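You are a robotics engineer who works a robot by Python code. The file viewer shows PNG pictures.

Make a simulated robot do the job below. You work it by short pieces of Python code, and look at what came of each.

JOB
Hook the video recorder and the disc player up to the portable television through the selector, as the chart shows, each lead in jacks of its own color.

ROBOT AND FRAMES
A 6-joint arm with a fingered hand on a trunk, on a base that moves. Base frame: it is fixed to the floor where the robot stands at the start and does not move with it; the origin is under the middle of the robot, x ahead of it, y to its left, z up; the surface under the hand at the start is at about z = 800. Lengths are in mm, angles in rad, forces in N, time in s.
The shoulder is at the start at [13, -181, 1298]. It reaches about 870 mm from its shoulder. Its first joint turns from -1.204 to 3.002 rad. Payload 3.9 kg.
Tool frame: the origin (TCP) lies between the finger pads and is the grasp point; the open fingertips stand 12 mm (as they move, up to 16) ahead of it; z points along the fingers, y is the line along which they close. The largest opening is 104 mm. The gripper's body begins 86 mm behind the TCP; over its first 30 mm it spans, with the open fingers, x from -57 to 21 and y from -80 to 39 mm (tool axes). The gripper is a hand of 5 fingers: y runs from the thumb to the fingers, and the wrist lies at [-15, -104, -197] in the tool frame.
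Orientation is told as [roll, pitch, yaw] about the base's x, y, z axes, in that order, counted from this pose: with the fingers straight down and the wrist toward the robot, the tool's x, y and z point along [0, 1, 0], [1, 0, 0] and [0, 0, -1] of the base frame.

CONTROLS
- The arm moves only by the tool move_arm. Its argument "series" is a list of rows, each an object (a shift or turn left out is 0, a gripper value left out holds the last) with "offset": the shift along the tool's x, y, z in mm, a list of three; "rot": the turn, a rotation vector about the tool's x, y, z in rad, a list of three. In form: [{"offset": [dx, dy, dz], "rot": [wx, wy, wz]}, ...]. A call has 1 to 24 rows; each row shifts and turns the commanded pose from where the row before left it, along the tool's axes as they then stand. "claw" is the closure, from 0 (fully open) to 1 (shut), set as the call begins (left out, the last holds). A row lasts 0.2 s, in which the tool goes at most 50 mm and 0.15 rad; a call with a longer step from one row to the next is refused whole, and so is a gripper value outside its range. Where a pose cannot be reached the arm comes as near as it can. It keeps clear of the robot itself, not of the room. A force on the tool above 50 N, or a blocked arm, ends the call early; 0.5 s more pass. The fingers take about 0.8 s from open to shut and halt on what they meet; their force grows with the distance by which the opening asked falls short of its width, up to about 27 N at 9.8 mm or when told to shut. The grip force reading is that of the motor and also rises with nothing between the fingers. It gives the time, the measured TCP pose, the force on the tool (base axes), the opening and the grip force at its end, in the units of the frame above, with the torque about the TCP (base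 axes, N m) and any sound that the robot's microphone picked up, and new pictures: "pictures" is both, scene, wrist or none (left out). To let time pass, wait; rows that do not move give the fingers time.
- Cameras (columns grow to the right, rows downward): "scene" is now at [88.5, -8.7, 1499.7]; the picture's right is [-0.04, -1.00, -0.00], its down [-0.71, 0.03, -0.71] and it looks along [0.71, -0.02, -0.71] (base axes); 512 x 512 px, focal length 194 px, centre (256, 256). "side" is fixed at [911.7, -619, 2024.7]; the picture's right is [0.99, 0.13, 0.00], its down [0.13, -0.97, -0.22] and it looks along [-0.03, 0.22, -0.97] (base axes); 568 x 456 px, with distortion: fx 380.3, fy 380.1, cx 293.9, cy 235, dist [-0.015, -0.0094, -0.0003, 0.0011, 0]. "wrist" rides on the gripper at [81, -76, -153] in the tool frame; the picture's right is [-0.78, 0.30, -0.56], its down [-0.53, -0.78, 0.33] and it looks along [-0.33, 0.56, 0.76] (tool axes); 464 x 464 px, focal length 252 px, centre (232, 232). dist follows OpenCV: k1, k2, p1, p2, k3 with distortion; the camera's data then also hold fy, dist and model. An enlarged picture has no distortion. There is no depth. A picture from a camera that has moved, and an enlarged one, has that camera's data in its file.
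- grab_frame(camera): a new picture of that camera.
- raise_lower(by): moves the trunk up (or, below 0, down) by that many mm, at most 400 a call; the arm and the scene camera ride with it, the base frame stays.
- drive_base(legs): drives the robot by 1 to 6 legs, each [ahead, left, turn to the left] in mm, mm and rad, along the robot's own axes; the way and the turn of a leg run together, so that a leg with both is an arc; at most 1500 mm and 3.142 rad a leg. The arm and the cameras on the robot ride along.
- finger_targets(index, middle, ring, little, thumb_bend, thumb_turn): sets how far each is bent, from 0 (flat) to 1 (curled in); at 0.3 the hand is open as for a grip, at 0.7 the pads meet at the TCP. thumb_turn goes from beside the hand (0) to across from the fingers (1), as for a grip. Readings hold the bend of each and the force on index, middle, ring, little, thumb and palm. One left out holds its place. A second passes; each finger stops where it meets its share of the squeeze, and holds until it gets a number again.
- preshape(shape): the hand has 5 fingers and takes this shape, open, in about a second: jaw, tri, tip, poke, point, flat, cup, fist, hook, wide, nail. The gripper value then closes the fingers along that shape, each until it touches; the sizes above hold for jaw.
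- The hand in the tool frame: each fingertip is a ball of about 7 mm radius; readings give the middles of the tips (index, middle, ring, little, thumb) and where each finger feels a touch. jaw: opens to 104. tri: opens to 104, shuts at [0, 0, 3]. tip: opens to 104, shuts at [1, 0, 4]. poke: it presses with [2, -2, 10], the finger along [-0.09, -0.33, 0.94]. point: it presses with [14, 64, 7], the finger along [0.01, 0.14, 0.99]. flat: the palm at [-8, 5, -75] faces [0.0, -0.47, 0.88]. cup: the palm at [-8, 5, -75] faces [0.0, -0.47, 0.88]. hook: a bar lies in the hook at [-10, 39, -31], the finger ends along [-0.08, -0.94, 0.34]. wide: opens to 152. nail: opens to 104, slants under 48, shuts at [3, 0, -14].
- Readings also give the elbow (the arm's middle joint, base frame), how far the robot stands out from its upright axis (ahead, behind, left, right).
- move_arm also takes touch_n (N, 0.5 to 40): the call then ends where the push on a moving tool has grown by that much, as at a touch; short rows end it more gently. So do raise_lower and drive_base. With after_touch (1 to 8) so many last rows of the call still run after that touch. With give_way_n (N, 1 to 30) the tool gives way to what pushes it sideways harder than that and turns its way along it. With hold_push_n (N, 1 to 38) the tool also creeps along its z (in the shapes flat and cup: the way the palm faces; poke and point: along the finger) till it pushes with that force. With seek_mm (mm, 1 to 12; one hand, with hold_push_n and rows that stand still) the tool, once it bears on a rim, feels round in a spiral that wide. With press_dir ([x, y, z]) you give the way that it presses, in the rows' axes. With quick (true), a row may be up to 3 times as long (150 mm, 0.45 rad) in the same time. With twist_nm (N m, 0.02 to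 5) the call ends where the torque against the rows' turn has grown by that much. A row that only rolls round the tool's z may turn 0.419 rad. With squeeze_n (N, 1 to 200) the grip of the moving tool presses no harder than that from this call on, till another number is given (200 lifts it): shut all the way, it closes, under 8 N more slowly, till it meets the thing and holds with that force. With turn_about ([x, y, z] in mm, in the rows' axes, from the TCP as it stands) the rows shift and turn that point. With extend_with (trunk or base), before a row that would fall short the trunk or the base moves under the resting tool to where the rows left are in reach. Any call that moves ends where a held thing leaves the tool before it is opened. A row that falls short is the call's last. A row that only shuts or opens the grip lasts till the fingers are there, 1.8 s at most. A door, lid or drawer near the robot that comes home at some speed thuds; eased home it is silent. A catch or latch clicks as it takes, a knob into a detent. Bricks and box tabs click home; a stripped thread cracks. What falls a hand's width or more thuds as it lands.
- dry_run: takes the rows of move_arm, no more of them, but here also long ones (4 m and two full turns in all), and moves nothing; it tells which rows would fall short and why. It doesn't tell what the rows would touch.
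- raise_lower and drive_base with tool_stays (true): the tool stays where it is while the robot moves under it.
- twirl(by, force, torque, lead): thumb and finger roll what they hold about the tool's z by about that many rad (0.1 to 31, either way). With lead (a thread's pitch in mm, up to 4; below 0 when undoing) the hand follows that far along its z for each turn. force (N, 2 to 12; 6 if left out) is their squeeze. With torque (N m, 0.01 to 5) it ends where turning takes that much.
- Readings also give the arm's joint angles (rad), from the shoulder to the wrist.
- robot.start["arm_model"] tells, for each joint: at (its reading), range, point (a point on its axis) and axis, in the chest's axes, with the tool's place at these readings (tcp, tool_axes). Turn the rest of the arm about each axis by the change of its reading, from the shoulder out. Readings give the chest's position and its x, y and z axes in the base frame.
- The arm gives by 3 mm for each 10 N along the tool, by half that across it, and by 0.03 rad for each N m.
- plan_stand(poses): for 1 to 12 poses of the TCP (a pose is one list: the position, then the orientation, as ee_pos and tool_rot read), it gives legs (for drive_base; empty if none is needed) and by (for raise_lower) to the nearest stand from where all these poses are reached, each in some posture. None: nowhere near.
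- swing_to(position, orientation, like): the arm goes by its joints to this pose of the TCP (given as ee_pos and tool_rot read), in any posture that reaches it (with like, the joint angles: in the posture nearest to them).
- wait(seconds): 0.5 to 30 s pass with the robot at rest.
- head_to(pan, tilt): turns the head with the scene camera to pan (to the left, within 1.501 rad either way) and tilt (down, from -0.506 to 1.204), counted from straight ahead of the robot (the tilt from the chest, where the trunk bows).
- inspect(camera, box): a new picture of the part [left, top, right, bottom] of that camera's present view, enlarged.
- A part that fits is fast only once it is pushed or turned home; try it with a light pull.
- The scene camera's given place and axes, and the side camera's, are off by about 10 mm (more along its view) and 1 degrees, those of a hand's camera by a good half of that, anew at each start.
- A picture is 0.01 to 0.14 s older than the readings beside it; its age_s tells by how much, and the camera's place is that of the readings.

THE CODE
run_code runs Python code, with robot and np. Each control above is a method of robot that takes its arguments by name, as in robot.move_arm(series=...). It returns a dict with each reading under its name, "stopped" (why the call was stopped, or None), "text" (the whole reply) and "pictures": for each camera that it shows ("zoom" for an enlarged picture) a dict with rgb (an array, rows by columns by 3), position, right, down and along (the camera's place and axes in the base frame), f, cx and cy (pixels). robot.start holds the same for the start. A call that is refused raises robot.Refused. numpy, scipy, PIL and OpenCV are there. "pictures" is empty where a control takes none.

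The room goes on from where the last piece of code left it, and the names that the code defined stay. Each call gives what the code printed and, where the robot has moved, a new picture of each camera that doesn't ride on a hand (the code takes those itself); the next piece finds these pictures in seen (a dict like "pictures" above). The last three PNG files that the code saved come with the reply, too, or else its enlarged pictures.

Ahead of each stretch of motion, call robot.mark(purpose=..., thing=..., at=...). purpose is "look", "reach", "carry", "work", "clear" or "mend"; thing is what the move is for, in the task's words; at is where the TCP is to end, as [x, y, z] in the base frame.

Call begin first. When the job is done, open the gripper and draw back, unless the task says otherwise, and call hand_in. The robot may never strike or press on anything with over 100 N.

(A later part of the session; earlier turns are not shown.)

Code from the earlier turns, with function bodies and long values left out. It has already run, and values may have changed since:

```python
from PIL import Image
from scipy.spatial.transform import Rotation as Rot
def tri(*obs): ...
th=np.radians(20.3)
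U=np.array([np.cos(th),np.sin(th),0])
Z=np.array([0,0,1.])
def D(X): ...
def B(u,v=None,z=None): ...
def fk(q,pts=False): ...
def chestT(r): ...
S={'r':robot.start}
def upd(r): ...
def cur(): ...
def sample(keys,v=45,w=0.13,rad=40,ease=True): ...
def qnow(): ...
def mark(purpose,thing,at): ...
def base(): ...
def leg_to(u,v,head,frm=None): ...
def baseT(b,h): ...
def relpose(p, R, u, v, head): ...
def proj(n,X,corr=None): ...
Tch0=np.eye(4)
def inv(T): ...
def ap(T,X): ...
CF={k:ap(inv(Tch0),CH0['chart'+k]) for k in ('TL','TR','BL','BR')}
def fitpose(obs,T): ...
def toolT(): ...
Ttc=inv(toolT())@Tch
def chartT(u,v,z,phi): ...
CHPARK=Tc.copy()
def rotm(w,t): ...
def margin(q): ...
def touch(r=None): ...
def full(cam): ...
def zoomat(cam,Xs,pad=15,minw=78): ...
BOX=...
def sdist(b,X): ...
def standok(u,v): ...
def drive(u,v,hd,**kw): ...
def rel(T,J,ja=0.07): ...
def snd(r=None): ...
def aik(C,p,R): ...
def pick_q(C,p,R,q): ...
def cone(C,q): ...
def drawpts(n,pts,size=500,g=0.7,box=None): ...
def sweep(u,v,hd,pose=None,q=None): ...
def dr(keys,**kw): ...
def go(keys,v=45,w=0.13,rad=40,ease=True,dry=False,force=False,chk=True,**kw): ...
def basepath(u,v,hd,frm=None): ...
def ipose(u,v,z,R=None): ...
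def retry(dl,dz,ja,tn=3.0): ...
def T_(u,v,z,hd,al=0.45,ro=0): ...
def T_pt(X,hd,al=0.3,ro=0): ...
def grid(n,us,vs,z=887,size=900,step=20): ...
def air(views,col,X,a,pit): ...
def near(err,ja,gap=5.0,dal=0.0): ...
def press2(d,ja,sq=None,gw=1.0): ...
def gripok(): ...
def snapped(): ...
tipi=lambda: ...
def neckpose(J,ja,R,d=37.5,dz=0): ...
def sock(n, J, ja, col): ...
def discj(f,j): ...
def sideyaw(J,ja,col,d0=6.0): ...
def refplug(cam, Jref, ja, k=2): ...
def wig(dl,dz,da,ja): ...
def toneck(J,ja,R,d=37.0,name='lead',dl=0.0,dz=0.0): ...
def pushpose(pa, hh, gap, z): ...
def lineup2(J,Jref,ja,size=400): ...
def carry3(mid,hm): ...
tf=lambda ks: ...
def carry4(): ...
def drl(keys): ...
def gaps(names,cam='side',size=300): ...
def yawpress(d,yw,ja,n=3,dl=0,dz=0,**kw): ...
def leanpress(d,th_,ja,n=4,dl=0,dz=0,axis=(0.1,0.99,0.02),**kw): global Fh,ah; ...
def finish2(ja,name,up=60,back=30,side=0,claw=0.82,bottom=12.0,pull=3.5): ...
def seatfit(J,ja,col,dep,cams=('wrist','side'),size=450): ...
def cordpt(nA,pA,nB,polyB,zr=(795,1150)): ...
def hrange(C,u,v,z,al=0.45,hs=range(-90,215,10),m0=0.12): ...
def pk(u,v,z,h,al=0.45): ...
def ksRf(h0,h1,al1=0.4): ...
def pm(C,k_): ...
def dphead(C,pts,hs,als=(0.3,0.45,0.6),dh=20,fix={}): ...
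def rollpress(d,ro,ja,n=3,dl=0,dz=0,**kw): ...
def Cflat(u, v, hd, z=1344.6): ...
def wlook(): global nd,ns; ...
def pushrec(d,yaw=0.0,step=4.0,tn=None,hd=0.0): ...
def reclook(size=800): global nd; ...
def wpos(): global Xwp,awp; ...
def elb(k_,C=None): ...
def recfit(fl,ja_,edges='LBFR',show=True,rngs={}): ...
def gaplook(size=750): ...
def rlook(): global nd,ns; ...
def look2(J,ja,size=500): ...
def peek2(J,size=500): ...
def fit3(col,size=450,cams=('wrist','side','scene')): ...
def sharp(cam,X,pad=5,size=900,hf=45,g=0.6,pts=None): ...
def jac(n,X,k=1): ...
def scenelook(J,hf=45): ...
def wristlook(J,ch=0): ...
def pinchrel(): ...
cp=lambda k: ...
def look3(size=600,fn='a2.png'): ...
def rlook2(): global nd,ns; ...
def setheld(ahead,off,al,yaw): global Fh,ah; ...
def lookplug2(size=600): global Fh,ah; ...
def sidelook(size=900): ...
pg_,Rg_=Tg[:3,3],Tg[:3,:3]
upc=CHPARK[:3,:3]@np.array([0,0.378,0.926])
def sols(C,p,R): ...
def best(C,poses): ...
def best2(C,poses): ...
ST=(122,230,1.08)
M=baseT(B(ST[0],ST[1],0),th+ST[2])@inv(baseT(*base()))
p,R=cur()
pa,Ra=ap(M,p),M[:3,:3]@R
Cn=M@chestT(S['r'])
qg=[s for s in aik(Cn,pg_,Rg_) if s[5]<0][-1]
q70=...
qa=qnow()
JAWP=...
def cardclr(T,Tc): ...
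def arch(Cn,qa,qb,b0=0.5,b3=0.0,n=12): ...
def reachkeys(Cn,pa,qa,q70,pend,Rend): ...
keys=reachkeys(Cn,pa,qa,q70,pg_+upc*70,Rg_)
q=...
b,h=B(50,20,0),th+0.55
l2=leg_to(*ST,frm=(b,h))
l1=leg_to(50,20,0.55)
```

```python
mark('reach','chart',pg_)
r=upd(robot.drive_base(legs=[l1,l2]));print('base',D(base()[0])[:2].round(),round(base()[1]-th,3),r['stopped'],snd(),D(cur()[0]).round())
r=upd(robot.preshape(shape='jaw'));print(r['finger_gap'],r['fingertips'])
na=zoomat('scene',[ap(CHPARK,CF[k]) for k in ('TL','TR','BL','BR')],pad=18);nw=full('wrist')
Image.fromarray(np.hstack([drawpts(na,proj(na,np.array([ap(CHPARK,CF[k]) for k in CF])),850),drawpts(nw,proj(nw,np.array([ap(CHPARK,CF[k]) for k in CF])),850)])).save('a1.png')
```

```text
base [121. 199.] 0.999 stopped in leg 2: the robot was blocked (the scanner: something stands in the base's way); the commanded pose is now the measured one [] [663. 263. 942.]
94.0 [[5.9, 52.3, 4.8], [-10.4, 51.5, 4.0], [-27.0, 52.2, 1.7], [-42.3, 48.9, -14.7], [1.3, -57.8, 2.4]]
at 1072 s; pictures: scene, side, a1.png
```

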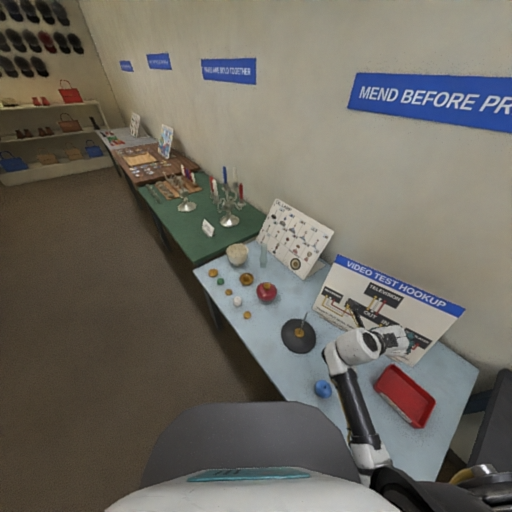

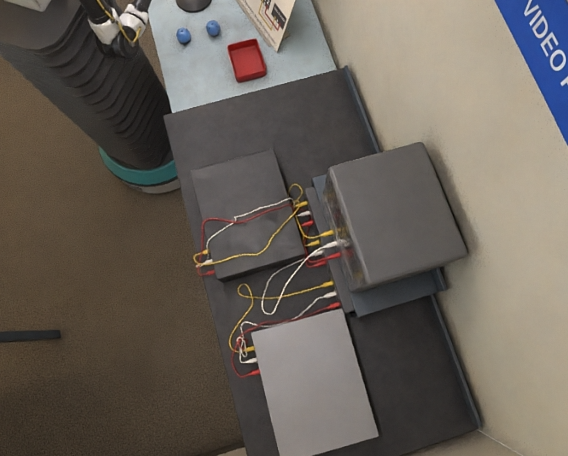

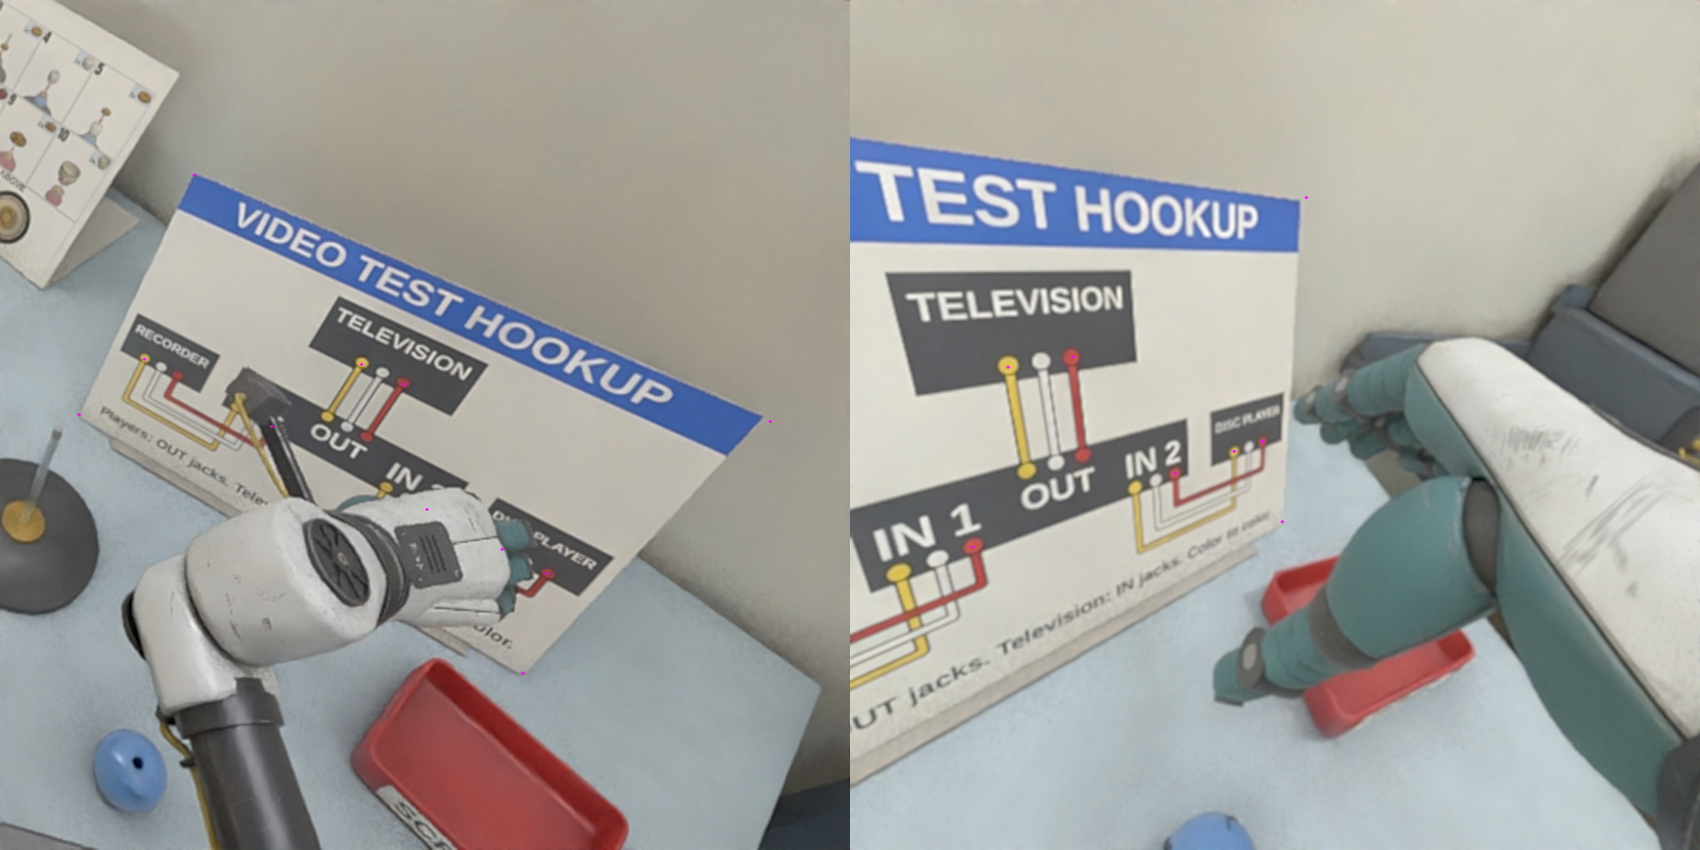

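```python
Cn=chestT(S['r']);pa,Ra=cur();qa=qnow()
for d in (0,20,45,60,70,90): print(d,sols(Cn,pg_+upc*d,Rg_))
for dz,du in ((40,0),(80,0),(130,-15),(200,-60),(240,-100)): print(dz,du,sols(Cn,pg_+Z*dz+U*du,Rg_))
print(S['r']['stands out'],S['r']['trunk travel left (down, up)'])
for hd in (1.0,1.05,1.1,1.15,1.2): print(hd,best2(Cflat(121,199,hd,1345),[(pg_,Rg_),(pg_+upc*35,Rg_),(pg_+upc*70,Rg_),(pg_+Z*60,Rg_),(pg_+Z*130-U*15,Rg_)]),best2(Cflat(121,199,hd,1310),[(pg_,Rg_),(pg_+upc*35,Rg_),(pg_+upc*70,Rg_),(pg_+Z*60,Rg_),(pg_+Z*130-U*15,Rg_)]))
```

```text
0 [([1.19, 0.72, 0.0, 0.08, 0.93, -1.28, -0.18], np.float64(-0.27), np.float64(0.13))]
20 [([1.2, 0.73, 0.0, 0.11, 0.91, -1.31, -0.15], np.float64(-0.24), np.float64(0.11))]
45 [([0.97, 0.76, 0.0, 0.54, 1.03, -1.44, 0.07], np.float64(0.19), np.float64(0.07))]
60 [([1.09, 0.75, 0.0, 0.4, 0.95, -1.44, 0.02], np.float64(0.05), np.float64(0.02))]
70 []
90 []
40 0 [([0.74, 0.81, 0.0, 0.84, 1.16, -1.45, 0.23], np.float64(0.49), np.float64(0.2))]
80 0 [([0.75, 0.85, 0.0, 0.95, 1.18, -1.51, 0.32], np.float64(0.49), np.float64(0.23))]
130 -15 [([0.69, 0.93, 0.0, 1.16, 1.27, -1.57, 0.48], np.float64(0.44), np.float64(0.27))]
200 -60 [([0.56, 1.1, 0.0, 1.49, 1.46, -1.56, 0.76], np.float64(0.44), np.float64(0.27))]
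240 -100 [([0.45, 1.27, 0.0, 1.69, 1.62, -1.47, 0.92], np.float64(0.54), np.float64(0.19))]
[357.0, 315.0, 284.0, 489.0] [-449.0, 8.0]
1.0 -1 0.13687924380497257
1.05 0.13459867444603138 0.25375466470794217
1.1 0.24188751935960234 0.308154175226023
1.15 0.2896581513429817 0.2568577187551464
1.2 -1 -1
at 1072 s; pictures: none, as the robot has not moved
```

```python
PS=[(pg_,Rg_),(pg_+upc*35,Rg_),(pg_+upc*66,Rg_),(pg_+Z*60,Rg_),(pg_+Z*130-U*15,Rg_)]
for u_,v_ in ((120,199),(117,199),(117,215),(114,215)):
    print(u_,v_,[(hd,round(float(best2(Cflat(u_,v_,hd,1345),PS)),2)) for hd in (1.08,1.11,1.14,1.17)])
print(Cn[:3,3],Cflat(121,199,0.999,1345)[:3,3])
```

```text
120 199 [(1.08, 0.2), (1.11, 0.25), (1.14, 0.28), (1.17, 0.23)]
117 199 [(1.08, 0.13), (1.11, 0.2), (1.14, 0.24), (1.17, 0.25)]
117 215 [(1.08, 0.19), (1.11, 0.24), (1.14, 0.27), (1.17, 0.13)]
114 215 [(1.08, -1.0), (1.11, 0.19), (1.14, 0.23), (1.17, 0.17)]
[  39.6  202.  1344.7] [  39.18  198.85 1345.  ]
at 1072 s; pictures: none, as the robot has not moved
```

```python
r=drive(118,202,1.14)
Cn=chestT(S['r']);pa,Ra=cur();qa=qnow()
qg=[s for s in aik(Cn,pg_,Rg_) if s[5]<0][-1];q=qg
for d in (20,45,68): q=pick_q(Cn,pg_+upc*d,Rg_,q);print(d,q.round(2),round(cone(Cn,q),2))
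q70=q;Rs=lambda t_:(Cn@fk(qa+(q70-qa)*t_))[:3,:3];pend=pg_+upc*68
keys=[(pa+Z*60+U*20,Rs(0.15)),(pa*0.55+pend*0.45+Z*85,Rs(0.45)),(pa*0.22+pend*0.78+Z*45,Rs(0.8)),(pend,Rg_)]
q=qa
for p_,R_ in sample([(pa,Ra)]+keys+[(pg_,Rg_)],45,0.13,25):
    q=pick_q(Cn,p_,R_,q)
    if q is None: print('fail');break
    T=np.eye(4);T[:3,:3]=R_;T[:3,3]=p_;print(D(p_).round(),q.round(2),round(margin(q),2),round(cone(Cn,q),2),cardclr(T,CHPARK))
print(dr(keys+[(pg_,Rg_)]))
```

```text
base [119. 206.] 1.143 None
20 [ 0.48  1.02  0.    0.87  1.44 -1.31  0.23] 0.18
45 [ 0.56  1.02  0.    0.84  1.4  -1.37  0.24] 0.17
68 [ 0.65  1.02  0.    0.8   1.34 -1.42  0.23] 0.15
[650. 341. 957.] [-0.23  0.23  0.    1.96 -0.76 -1.46  1.7 ] 0.55 0.6 (113, [-1, -1, -1, -1, -1], -151)
[658. 341. 982.] [-0.18  0.33  0.    2.05 -0.58 -1.6   1.55] 0.41 0.5 (110, [-1, -1, -1, -1, -1], -123)
[ 669.  342. 1005.] [-0.13  0.47  0.    2.11 -0.37 -1.74  1.46] 0.27 0.39 (104, [-1, -1, -1, -1, -1], -95)
[ 686.  344. 1023.] [-0.09  0.65  0.    2.12 -0.08 -1.82  1.47] 0.19 0.29 (90, [-1, -1, -1, -1, -1], -69)
[ 705.  346. 1040.] [-0.05  0.85  0.    2.11  0.22 -1.84  1.5 ] 0.17 0.2 (76, [-1, -1, -1, -1, -1], -42)
[ 723.  348. 1058.] [ 0.01  0.99  0.    2.04  0.47 -1.82  1.47] 0.19 0.17 (66, [-1, -1, -1, -1, -1], -14)
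[ 742.  351. 1072.] [ 0.11  1.05  0.    1.94  0.65 -1.8   1.36] 0.2 0.17 (59, [-1, -1, -1, -1, -1], 11)
[ 759.  352. 1073.] [ 0.1   1.16  0.    1.85  0.86 -1.65  1.3 ] 0.36 0.15 (47, [-1, -1, -1, -1, -1], 23)
[ 776.  354. 1071.] [ 0.13  1.2   0.    1.72  1.   -1.55  1.18] 0.46 0.17 (35, [-1, -1, -1, -1, -1], 27)
[ 793.  356. 1070.] [ 0.24  1.15  0.    1.56  1.08 -1.55  0.99] 0.46 0.21 (28, [-1, -1, -1, -1, -1], 27)
[ 810.  358. 1068.] [ 0.37  1.09  0.    1.37  1.13 -1.57  0.79] 0.44 0.24 (27, [1, 1, 1, 1, -1], 26)
[ 826.  359. 1061.] [ 0.41  1.09  0.    1.24  1.22 -1.49  0.65] 0.52 0.23 (35, [1, 1, 1, 1, -1], 23)
[ 840.  361. 1054.] [ 0.47  1.07  0.    1.08  1.31 -1.43  0.48] 0.58 0.22 (47, [1, 1, 1, 1, -1], 22)
[ 853.  361. 1041.] [ 0.59  1.03  0.    0.86  1.36 -1.4   0.27] 0.51 0.17 (57, [1, 1, 1, 1, -1], 14)
[ 841.  356. 1000.] [ 0.47  1.02  0.    0.88  1.44 -1.31  0.23] 0.53 0.18 (37, [1, 1, 1, 1, -1], -29)
[835. 354. 982.] [ 0.42  1.01  0.    0.89  1.47 -1.27  0.22] 0.54 0.19 (35, [1, 1, 1, 1, -1], -48)
ok
at 1073 s; pictures: scene, side
```

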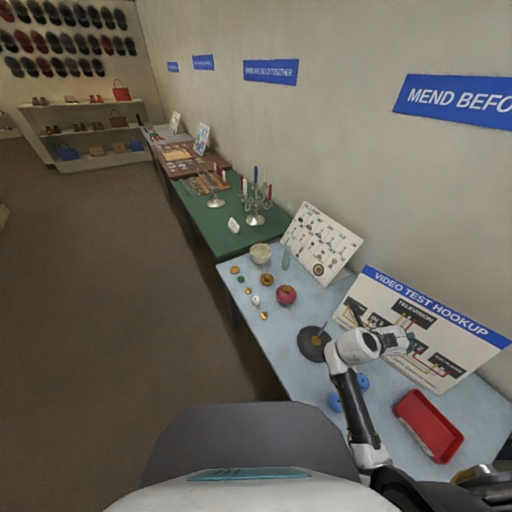

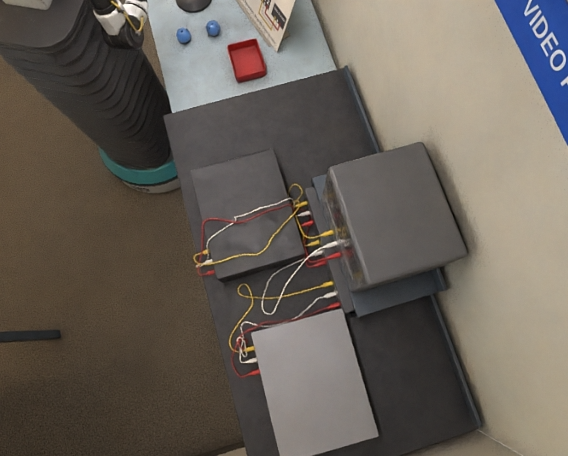

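```python
mark('reach','chart',pg_)
r=go(keys+[(pg_+upc*40,Rg_)],v=32,w=0.11,rad=25,claw=0.3);print(touch(),r['force'],snd(),cardclr(toolT(),CHPARK))
na=zoomat('scene',[ap(CHPARK,CF[k]) for k in ('TL','TR','BL','BR')],pad=12);nw=full('wrist')
edge=np.array([ap(CHPARK,CF['TL']*(1-f_)+CF['TR']*f_) for f_ in np.linspace(0,1,21)])
Image.fromarray(np.hstack([drawpts(na,proj(na,np.array([ap(CHPARK,CF[k]) for k in CF])),850),drawpts(nw,proj(nw,np.vstack([edge,[ap(CHPARK,CF[k]) for k in CF]])),850)])).save('a1.png')
```

```text
[] [-0.1, 0.2, 0.5] [] (45, [1, 1, 1, 1, -1], -9)
at 1078 s; pictures: scene, side, a1.png
```

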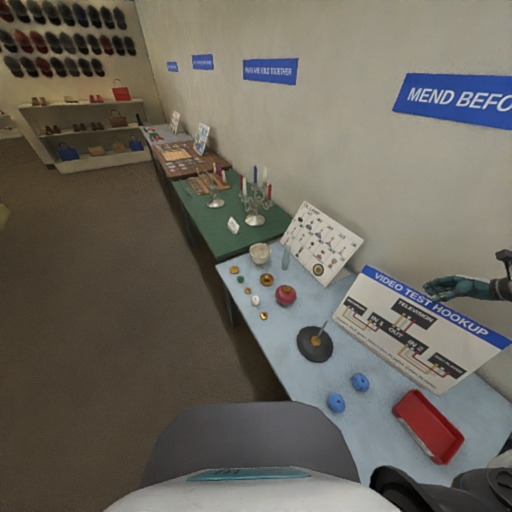

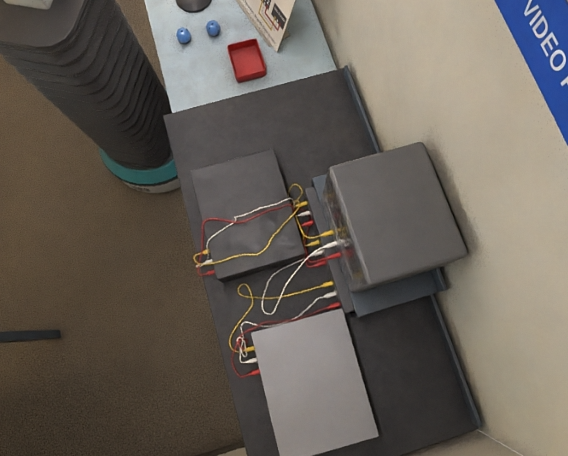

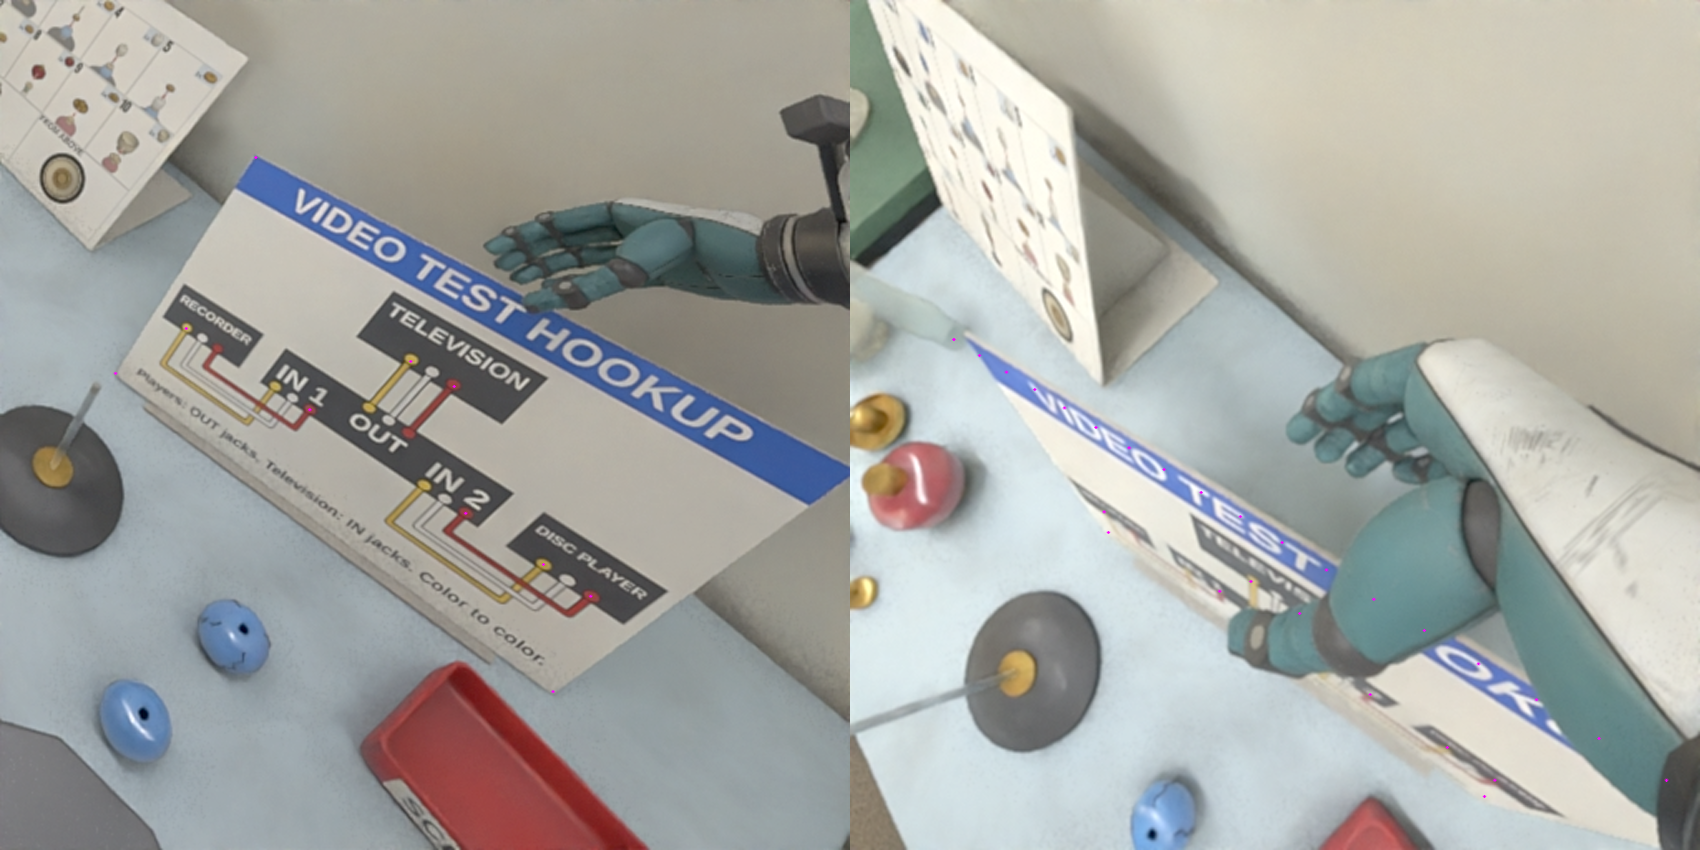

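```python
Tk=CHPARK.copy();xk=CHPARK[:3,0].copy();xk[2]=0;xk/=np.linalg.norm(xk);Tk[:3,:3]=np.array([xk,np.cross(Z,xk),Z]).T
Tg=Tk@inv(Ttc);pg2,Rg2=Tg[:3,3],Tg[:3,:3];print(D(pg2).round(1),sols(chestT(S['r']),pg2,Rg2),dr([(pg2,Rg2)]))
r=go([(pg2+upc*18,Rg2),(pg2,Rg2)],v=16,rad=8,claw=0.45,force=True);print(touch(),r['force'])
r=upd(robot.move_arm(series=[{}],claw=1.0,squeeze_n=200));print(r['finger_gap'],r['finger forces'],r['force'],r['moment'],touch(),snd())
def chartlook(Tc,size=850):
    na=zoomat('scene',[ap(Tc,CF[k]) for k in ('TL','TR','BL','BR')],pad=14);nw=full('wrist');X=np.array([ap(Tc,CF[k]) for k in CF])
    Image.fromarray(np.hstack([drawpts(na,proj(na,X),size),drawpts(nw,proj(nw,X),size)])).save('a1.png');return na,nw
na,nw=chartlook(Tk)
```

```text
[840.8 356.2 979.6] [([0.53, 0.98, 0.0, 0.78, 1.4, -1.32, 0.18], np.float64(0.43), np.float64(0.15))] ok
[] [-0.3, 0.2, 0.8]
0.0 [15.5, 5.0, 2.8, 0.0, 22.9, 0.0] [0.5, 0.3, 0.0] [0.05, -0.05, -0.06] ['touch: [[7.3, 1.3, 5.3], [-9.5, -2.0, 2.4], [-27.6, -5.2, 1.1], -, [-0.1, -2.8, 2.5]]'] []
at 1082 s; pictures: scene, side, a1.png
```

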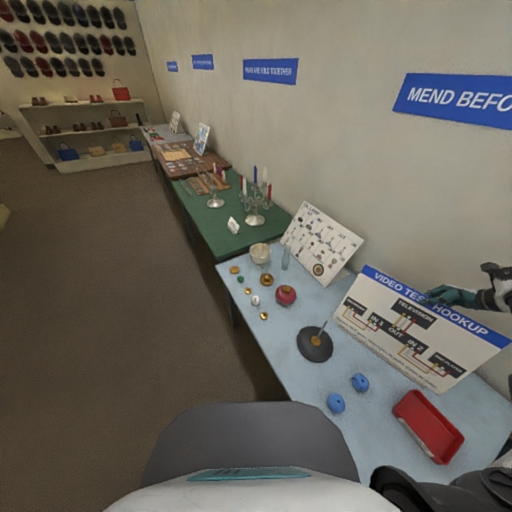

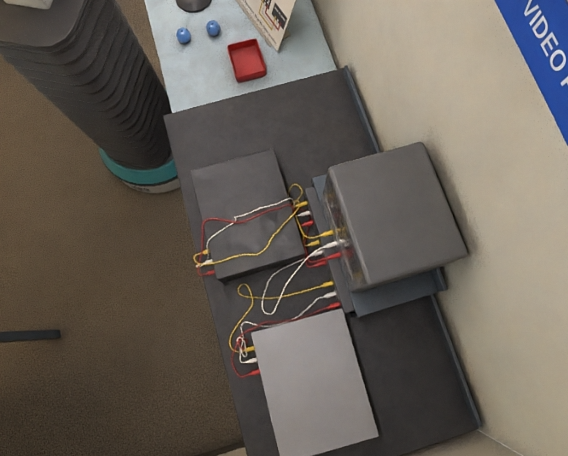

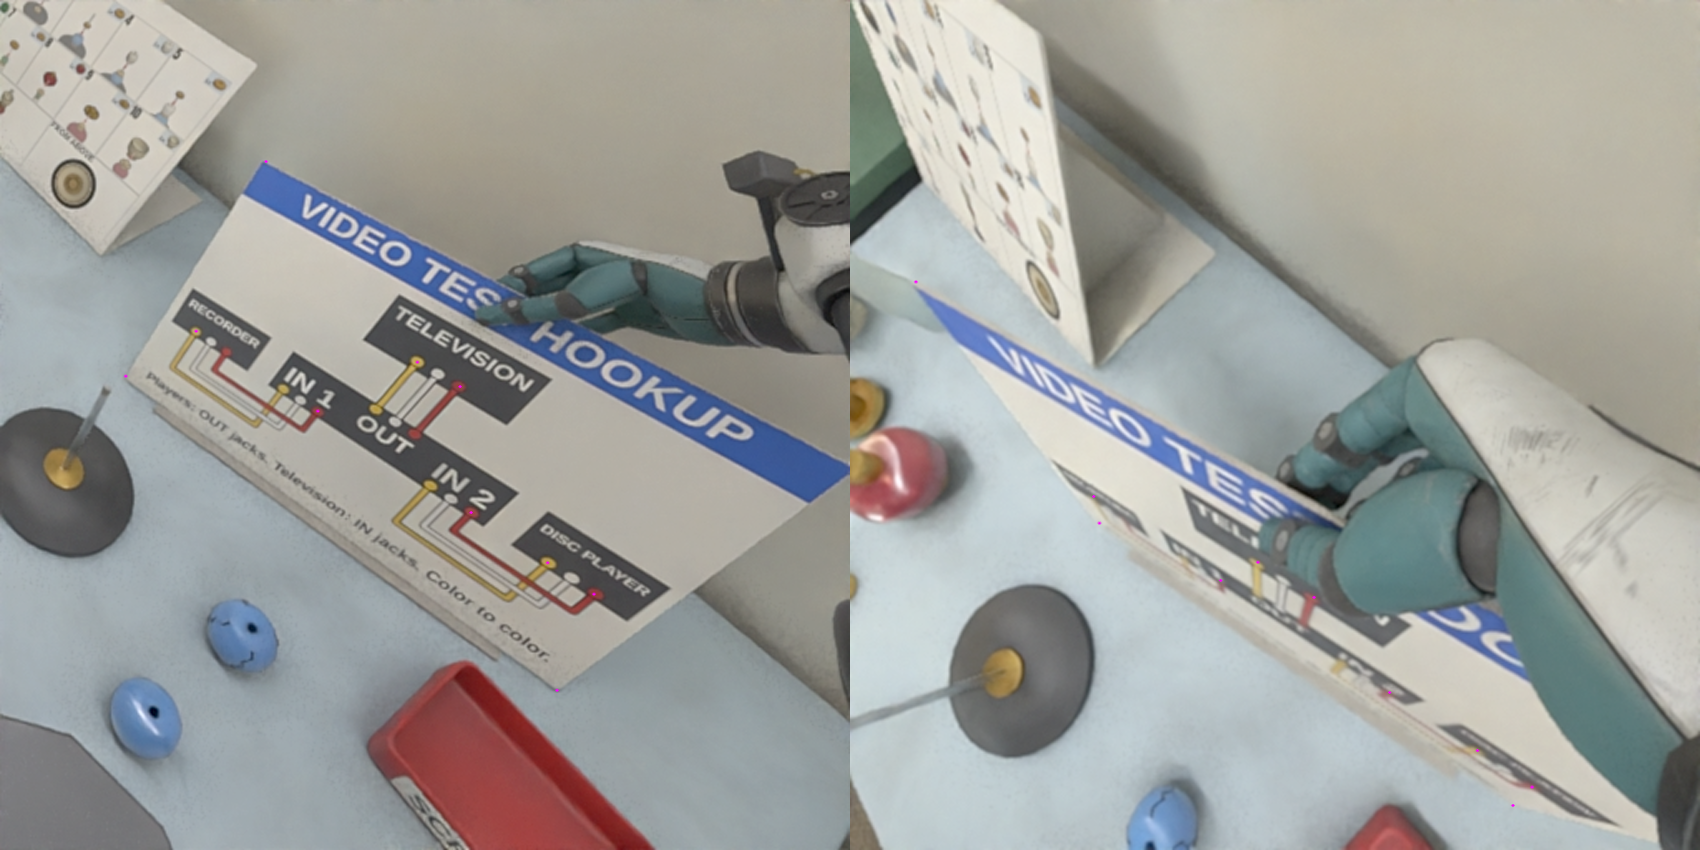

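```python
Ttc2=inv(toolT())@Tk
CP=np.array([[x,y,z] for x in (-211,-105,0,105,211) for y,z in ((0,0),(57,139),(85,208),(114,278))]+[[x,y,-9.5] for x in (-169,0,169) for y in (-8,92)],float)
Th=chartT(572,-535,896,0.03);Tp=Th@inv(Ttc2);pp_,Rp_=Tp[:3,3],Tp[:3,:3]
for st in ((70,-280,0.5),(60,-270,0.53),(50,-260,0.56),(60,-300,0.53),(50,-300,0.56)):
    print(st,standok(*st[:2]),round(float(best2(Cflat(*st,1345),[(pp_,Rp_),(pp_+Z*65,Rp_)])),2),round(float(best2(Cflat(*st,1345),[(pp_+upc*0,Rp_),(pp_+Th[:3,:3]@np.array([0,0.378,0.926])*60,Rp_)])),2))
ST2=(60,-285,0.53)
pc_,Rc_=relpose(pp_+Z*65,Rp_,*ST2);p,R=cur()
keys=[(p+Z*60,R),(p+Z*150-U*25,R),(pc_,Rc_)];go(keys,dry=True)
via=(55,10,0.82)
l1=leg_to(*via);fr=(B(via[0],via[1],0),th+via[2]);l2=leg_to(*ST2,frm=fr);print(l1,l2)
Tcar=np.eye(4);Tcar[:3,:3]=Rc_;Tcar[:3,3]=pc_;Tcar=Tcar@Ttc2
for (b,h),l in ((base(),l1),(fr,l2)):
  for t_ in np.linspace(0,1,6):
    dh=l[2]*t_;k_=1 if abs(dh)<1e-4 else np.sin(dh/2)/(dh/2);bb=b+rotm(Z,h+dh/2)@np.array([l[0],l[1],0])*t_*k_;Mm=baseT(bb,h+dh)@inv(baseT(*base()));X=ap(Mm@Tcar,CP)
    print(D(bb)[:2].round(),standok(*D(bb)[:2]),D((Mm@Tcar)[:3,3]).round(),{k:int(sdist(BOX[k],X).min()) for k in ('rec','tv','riser')})
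```

```text
(70, -280, 0.5) True 0.31 0.18
(60, -270, 0.53) True 0.31 0.17
(50, -260, 0.56) True 0.27 0.16
(60, -300, 0.53) True 0.33 0.21
(50, -300, 0.56) True 0.31 0.21
  robot: ok
n 7 err 0 margin 0.37 maxdq 0.21 end [ 0.51  1.35  0.    1.37  1.79 -1.64  0.51] | clear []
  min cone 0.11
[-199.2, -56.2, -0.3227] [-181.1, -234.3, -0.29]
[119. 206.] True [681. 296. 971.] {'rec': 500, 'tv': 693, 'riser': 616}
[111. 165.] True [678. 219. 970.] {'rec': 415, 'tv': 609, 'riser': 532}
[101. 125.] True [670. 142. 971.] {'rec': 331, 'tv': 526, 'riser': 450}
[88. 86.] True [657.  66. 971.] {'rec': 248, 'tv': 446, 'riser': 371}
[73. 47.] True [640.  -9. 971.] {'rec': 169, 'tv': 372, 'riser': 298}
[55. 10.] True [617. -83. 971.] {'rec': 104, 'tv': 307, 'riser': 239}
[55. 10.] True [617. -83. 971.] {'rec': 104, 'tv': 307, 'riser': 239}
[ 63. -49.] True [ 619. -174.  971.] {'rec': 68, 'tv': 217, 'riser': 172}
[  67. -108.] True [ 615. -265.  971.] {'rec': 66, 'tv': 128, 'riser': 105}
[  68. -167.] True [ 606. -356.  971.] {'rec': 66, 'tv': 82, 'riser': 86}
[  66. -226.] True [ 591. -446.  971.] {'rec': 66, 'tv': 105, 'riser': 113}
[  60. -285.] True [ 572. -535.  971.] {'rec': 66, 'tv': 141, 'riser': 142}
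at 1082 s; pictures: scene, side
```

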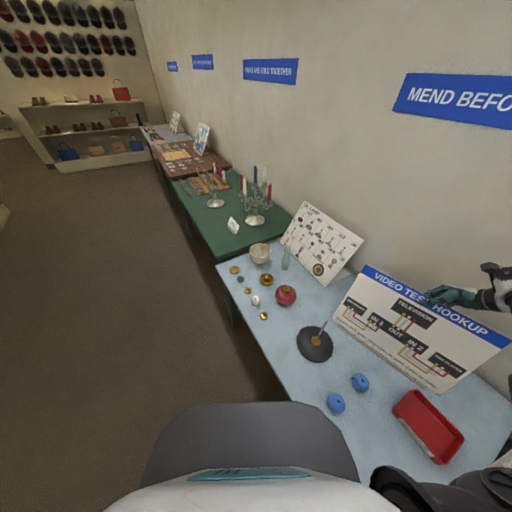

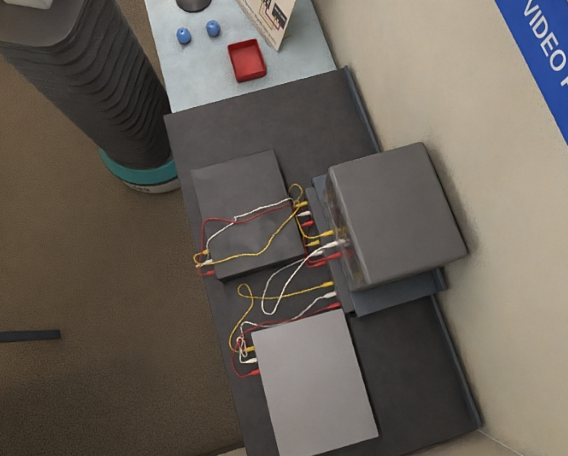

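```python
mark('carry','chart',pp_)
keys=[(p+Z*60,R),(p+Z*175-U*25,R),(pc_,Rc_)]
r=go(keys,v=28,w=0.06,rad=40);print(r['finger forces'],r['force'],r['moment'],snd())
Tc=toolT()@Ttc2;na,nw=chartlook(Tc)
```

```text
[15.6, 4.7, 5.2, 0.0, 24.4, 0.0] [0.4, -0.3, -2.5] [0.13, -0.03, 0.01] []
at 1086 s; pictures: scene, side, a1.png
```

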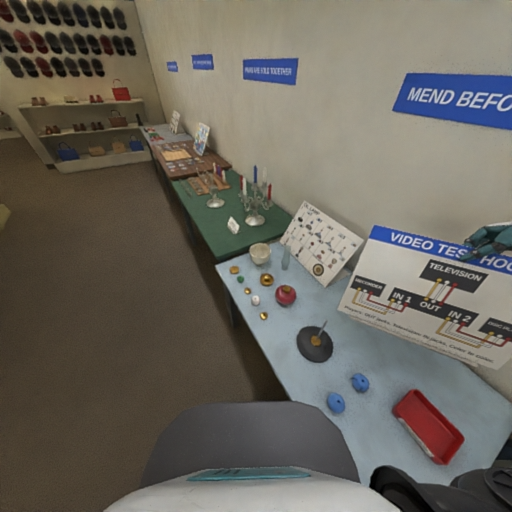

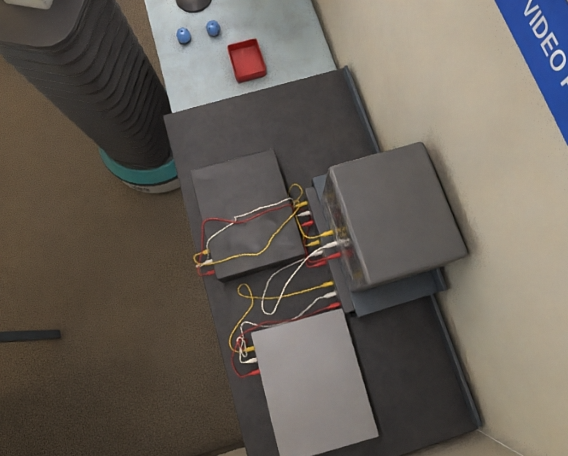

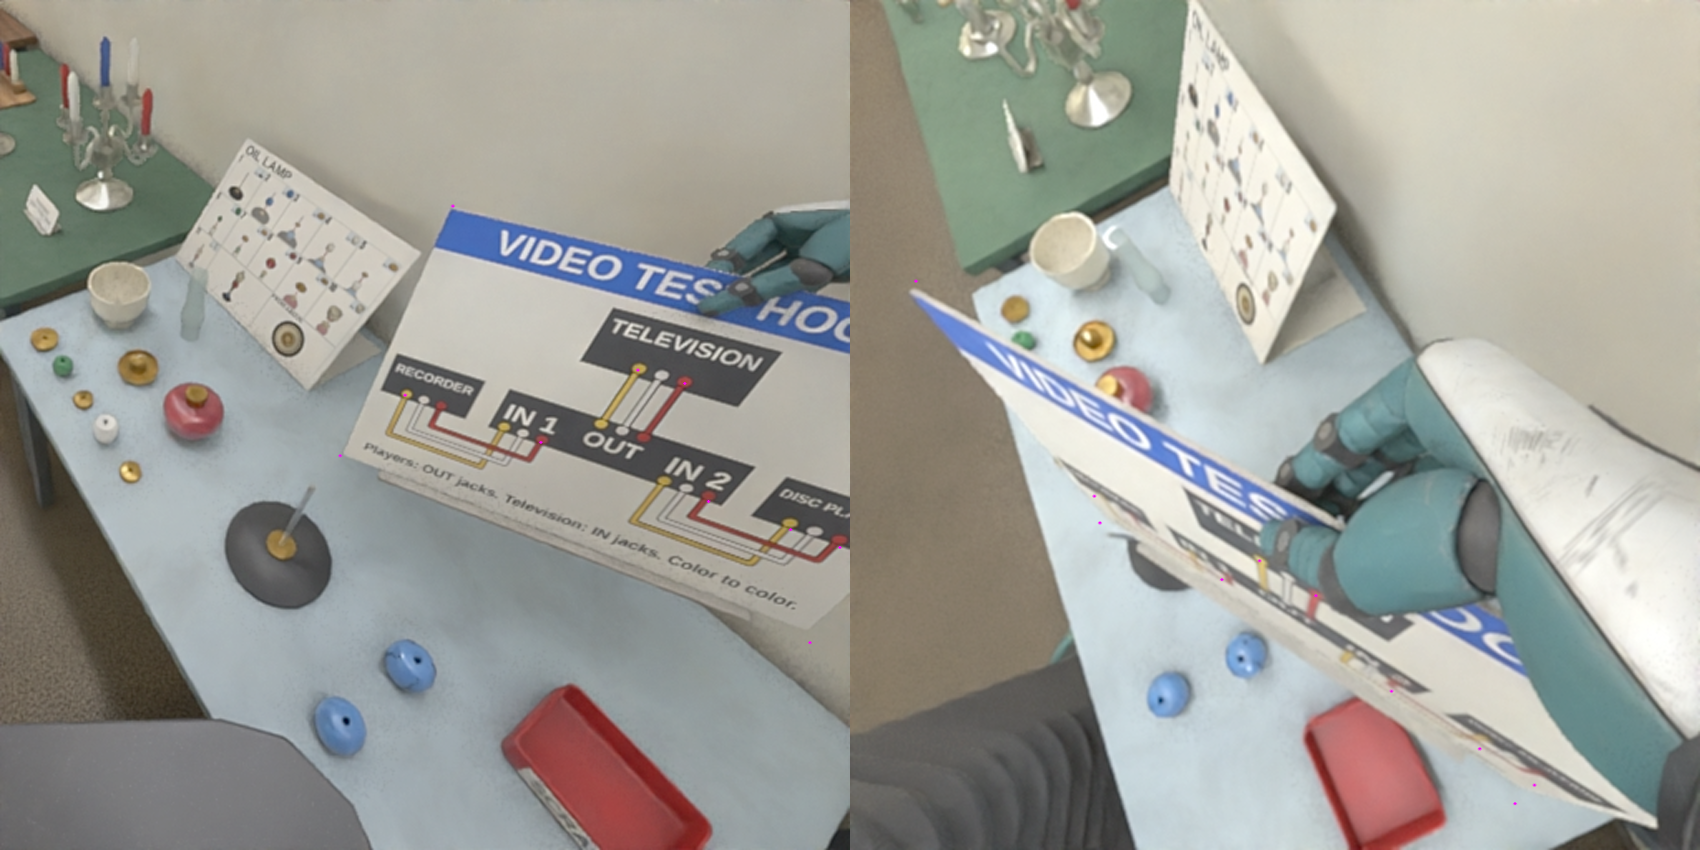

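```python
r=upd(robot.drive_base(legs=[l1,l2]));print('base',D(base()[0])[:2].round(),round(base()[1]-th,3),r['stopped'],snd(),r['finger forces'])
Tc=toolT()@Ttc2;print(D(Tc[:3,3]).round())
X=np.array([ap(Tc,CF[k]) for k in CF]);na=zoomat('scene',[ap(Tc,CF[k]) for k in ('TL','TR','BL','BR')]+[B(430,-720,850),B(430,-370,850)],pad=10);nb=zoomat('side',[ap(Tc,CF[k]) for k in ('TL','TR','BL','BR')]+[B(430,-720,850),B(430,-370,850)],pad=14)
Image.fromarray(np.hstack([drawpts(na,proj(na,X),850),drawpts(nb,proj(nb,X),850)])).save('a1.png')
```

```text
base [  58. -280.] 0.53 None [] [16.2, 4.4, 5.7, 0.0, 25.3, 0.0]
[ 571. -530.  973.]
at 1091 s; pictures: scene, side, a1.png
```

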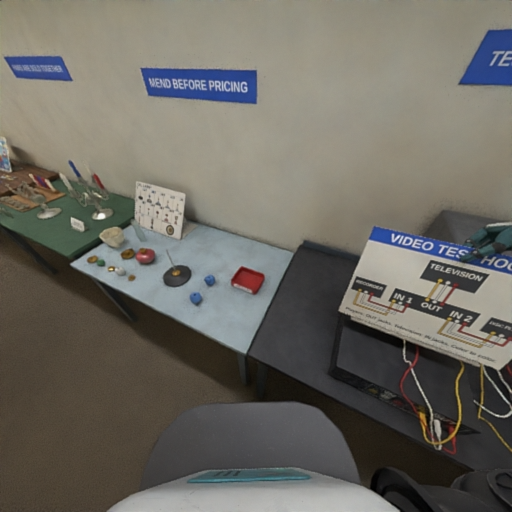

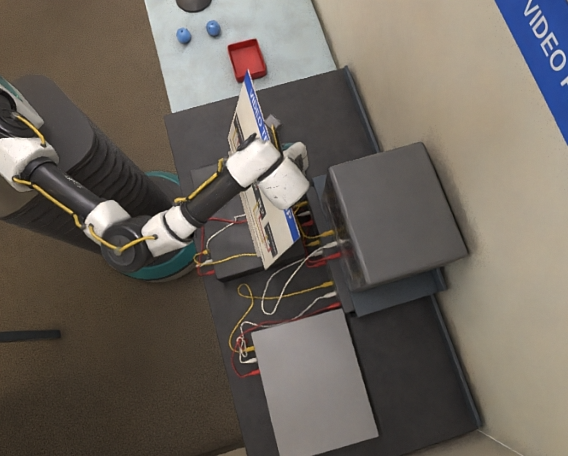

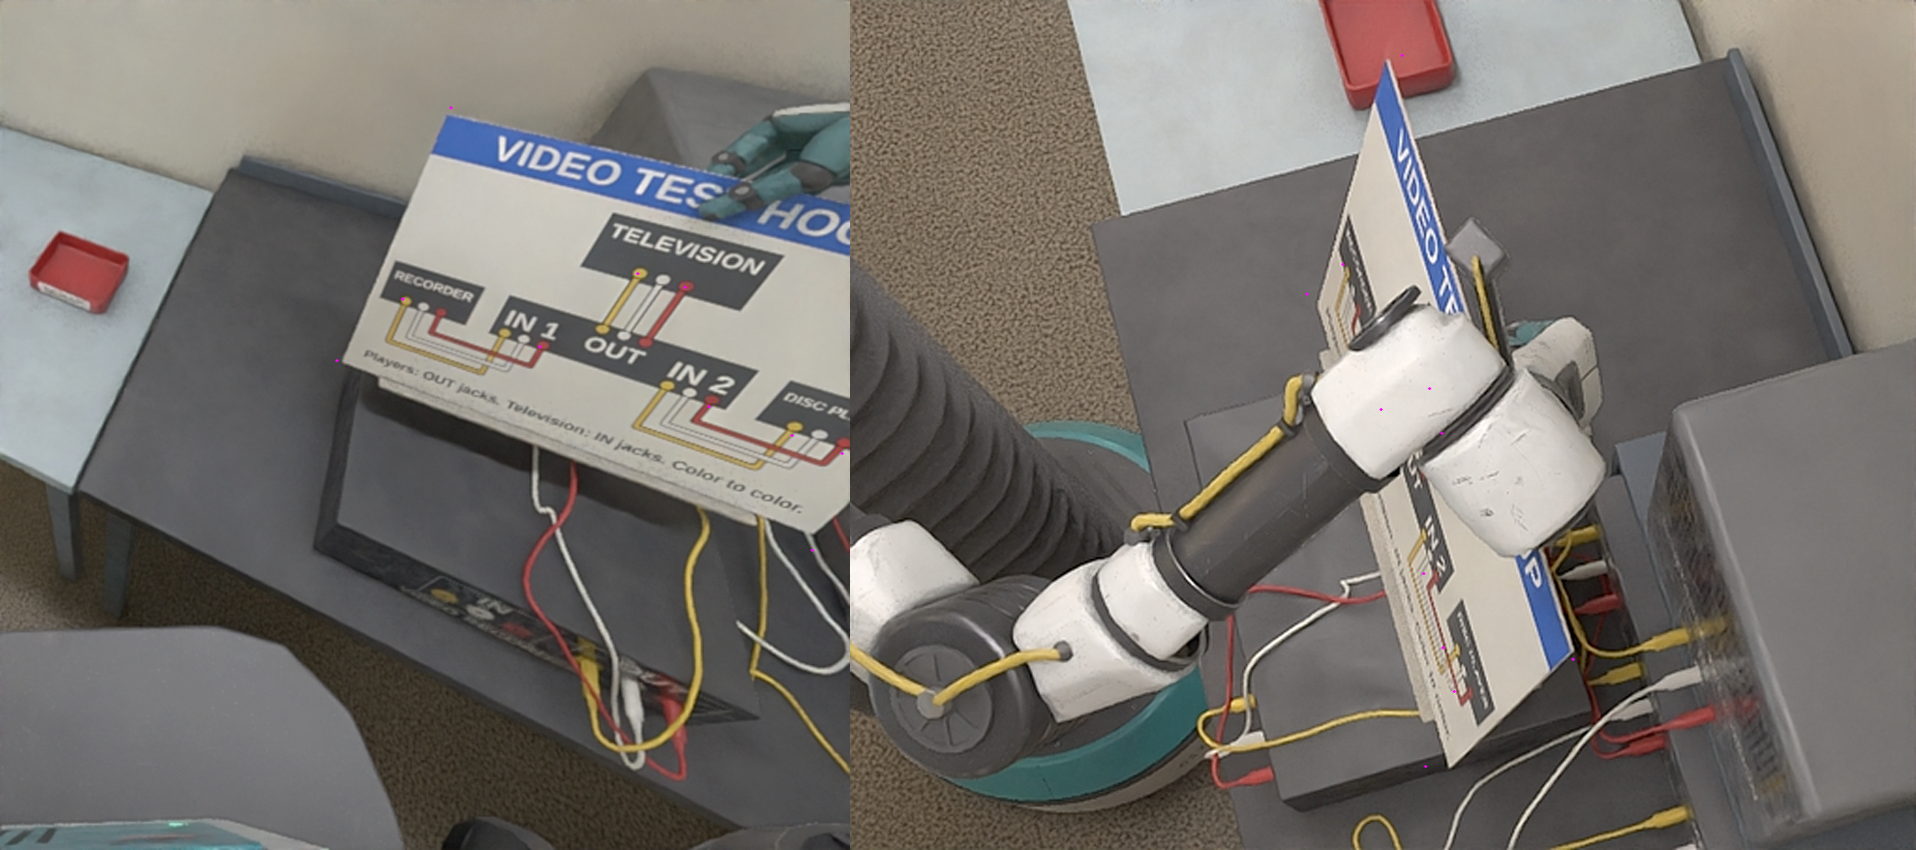

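```python
ks_=512/850;kd_=456/850
obs=[(na,a*ks_,b*ks_,CF[n_]) for n_,a,b in [('TL',447,116),('BL',343,362),('BR',812,531),('tvY',639.5,273),('tvR',687,286),('recY',406,300),('dY',794,426),('i1R',543,345),('i2R',712,400)]]+[(nb,(a-850)*kd_,b*kd_,CF[n_]) for n_,a,b in [('TL',1387,62),('BL',1318,293),('BR',1448,766),('TR',1571,653),('dR',1468,692),('dY',1456,652),('i2R',1433,577)]]
Tc,e=fitpose(obs,toolT()@Ttc2);print(e,D(Tc[:3,3]).round(1),np.degrees(Rot.from_matrix(Tch0[:3,:3].T@Tc[:3,:3]).as_euler('xyz')).round(1))
Ttc3=inv(toolT())@Tc
print('kink',D(tri((na,540*ks_,510*ks_),(nb,(1345-850)*kd_,582*kd_))[0]).round(),'cross',D(tri((na,557*ks_,528*ks_),(nb,(1340-850)*kd_,600*kd_))[0]).round())
Th=chartT(570,-537,892,0.02);Tp=Th@inv(Ttc3);pp_,Rp_=Tp[:3,3],Tp[:3,:3]
print([D(x).round().tolist() for x in ap(Th,CP[-6:])],D(Tch0[:3,3]).round(),D(Th[:3,3]).round())
go([(pp_+Z*30,Rp_),(pp_,Rp_)],dry=True)
```

```text
1.2624421146265006 [ 586.2 -536.5  966.9] [ 3.5 -0.8  3.4]
kink [ 542. -559.  899.] cross [ 534. -575.  897.]
[[557.0, -368.0, 892.0], [657.0, -365.0, 892.0], [562.0, -537.0, 892.0], [662.0, -534.0, 892.0], [567.0, -706.0, 892.0], [667.0, -703.0, 892.0]] [ 562. -531.  902.] [ 570. -537.  902.]
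  robot: ok
n 2 err 0 margin 0.42 maxdq 0.09 end [ 0.32  1.35  0.    1.32  1.84 -1.51  0.44] | clear []
  min cone 0.15
at 1091 s; pictures: scene, side
```

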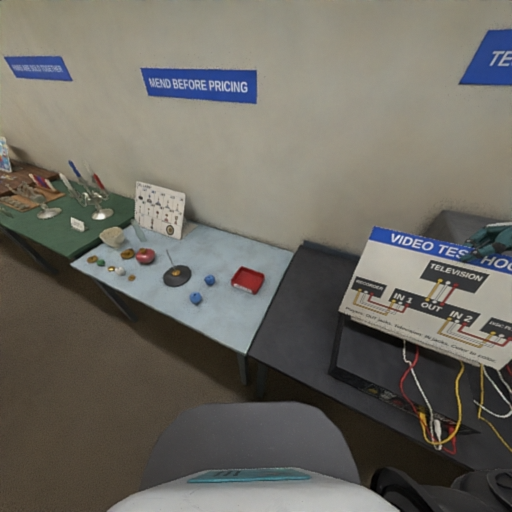

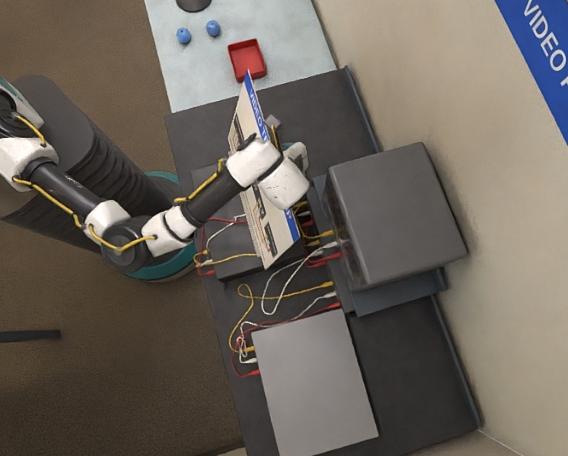

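```python
Th=chartT(567,-536,892,0.02);Tp=Th@inv(Ttc3);pp_,Rp_=Tp[:3,3],Tp[:3,:3]
mark('carry','chart',pp_+Z*4)
r=go([(pp_+Z*45,Rp_),(pp_+Z*22,Rp_)],v=18,w=0.05,rad=10);print(r['force'],r['finger forces'])
r=go([(pp_-Z*4,Rp_)],v=4,ease=False,touch_n=2.5,force=True);print(r['force'],r['moment'],r['finger forces'],snd(),D((toolT()@Ttc3)[:3,3]).round(1))
def chartlook2(Tc):
    X=np.array([ap(Tc,CF[k]) for k in CF]);na=zoomat('scene',[ap(Tc,CF[k]) for k in ('TL','BL','BR')]+[B(430,-720,850)],pad=10);nb=zoomat('side',[ap(Tc,CF[k]) for k in ('TL','TR','BL','BR')]+[B(430,-720,850),B(430,-370,850)],pad=14)
    Image.fromarray(np.hstack([drawpts(na,proj(na,X),850),drawpts(nb,proj(nb,X),850)])).save('a1.png');return na,nb
na,nb=chartlook2(toolT()@Ttc3)
```

```text
[0.6, -0.4, -3.0] [16.3, 4.5, 5.5, 0.0, 25.4, 0.0]
STOPPED stopped in row 7: the force on the tool changed by as much as was aske
[0.5, 0.1, -1.2] [0.03, -0.11, 0.01] [16.3, 4.5, 5.3, 0.0, 25.7, 0.1] [] [ 566.4 -534.9  904.1]
at 1094 s; pictures: scene, side, a1.png
```

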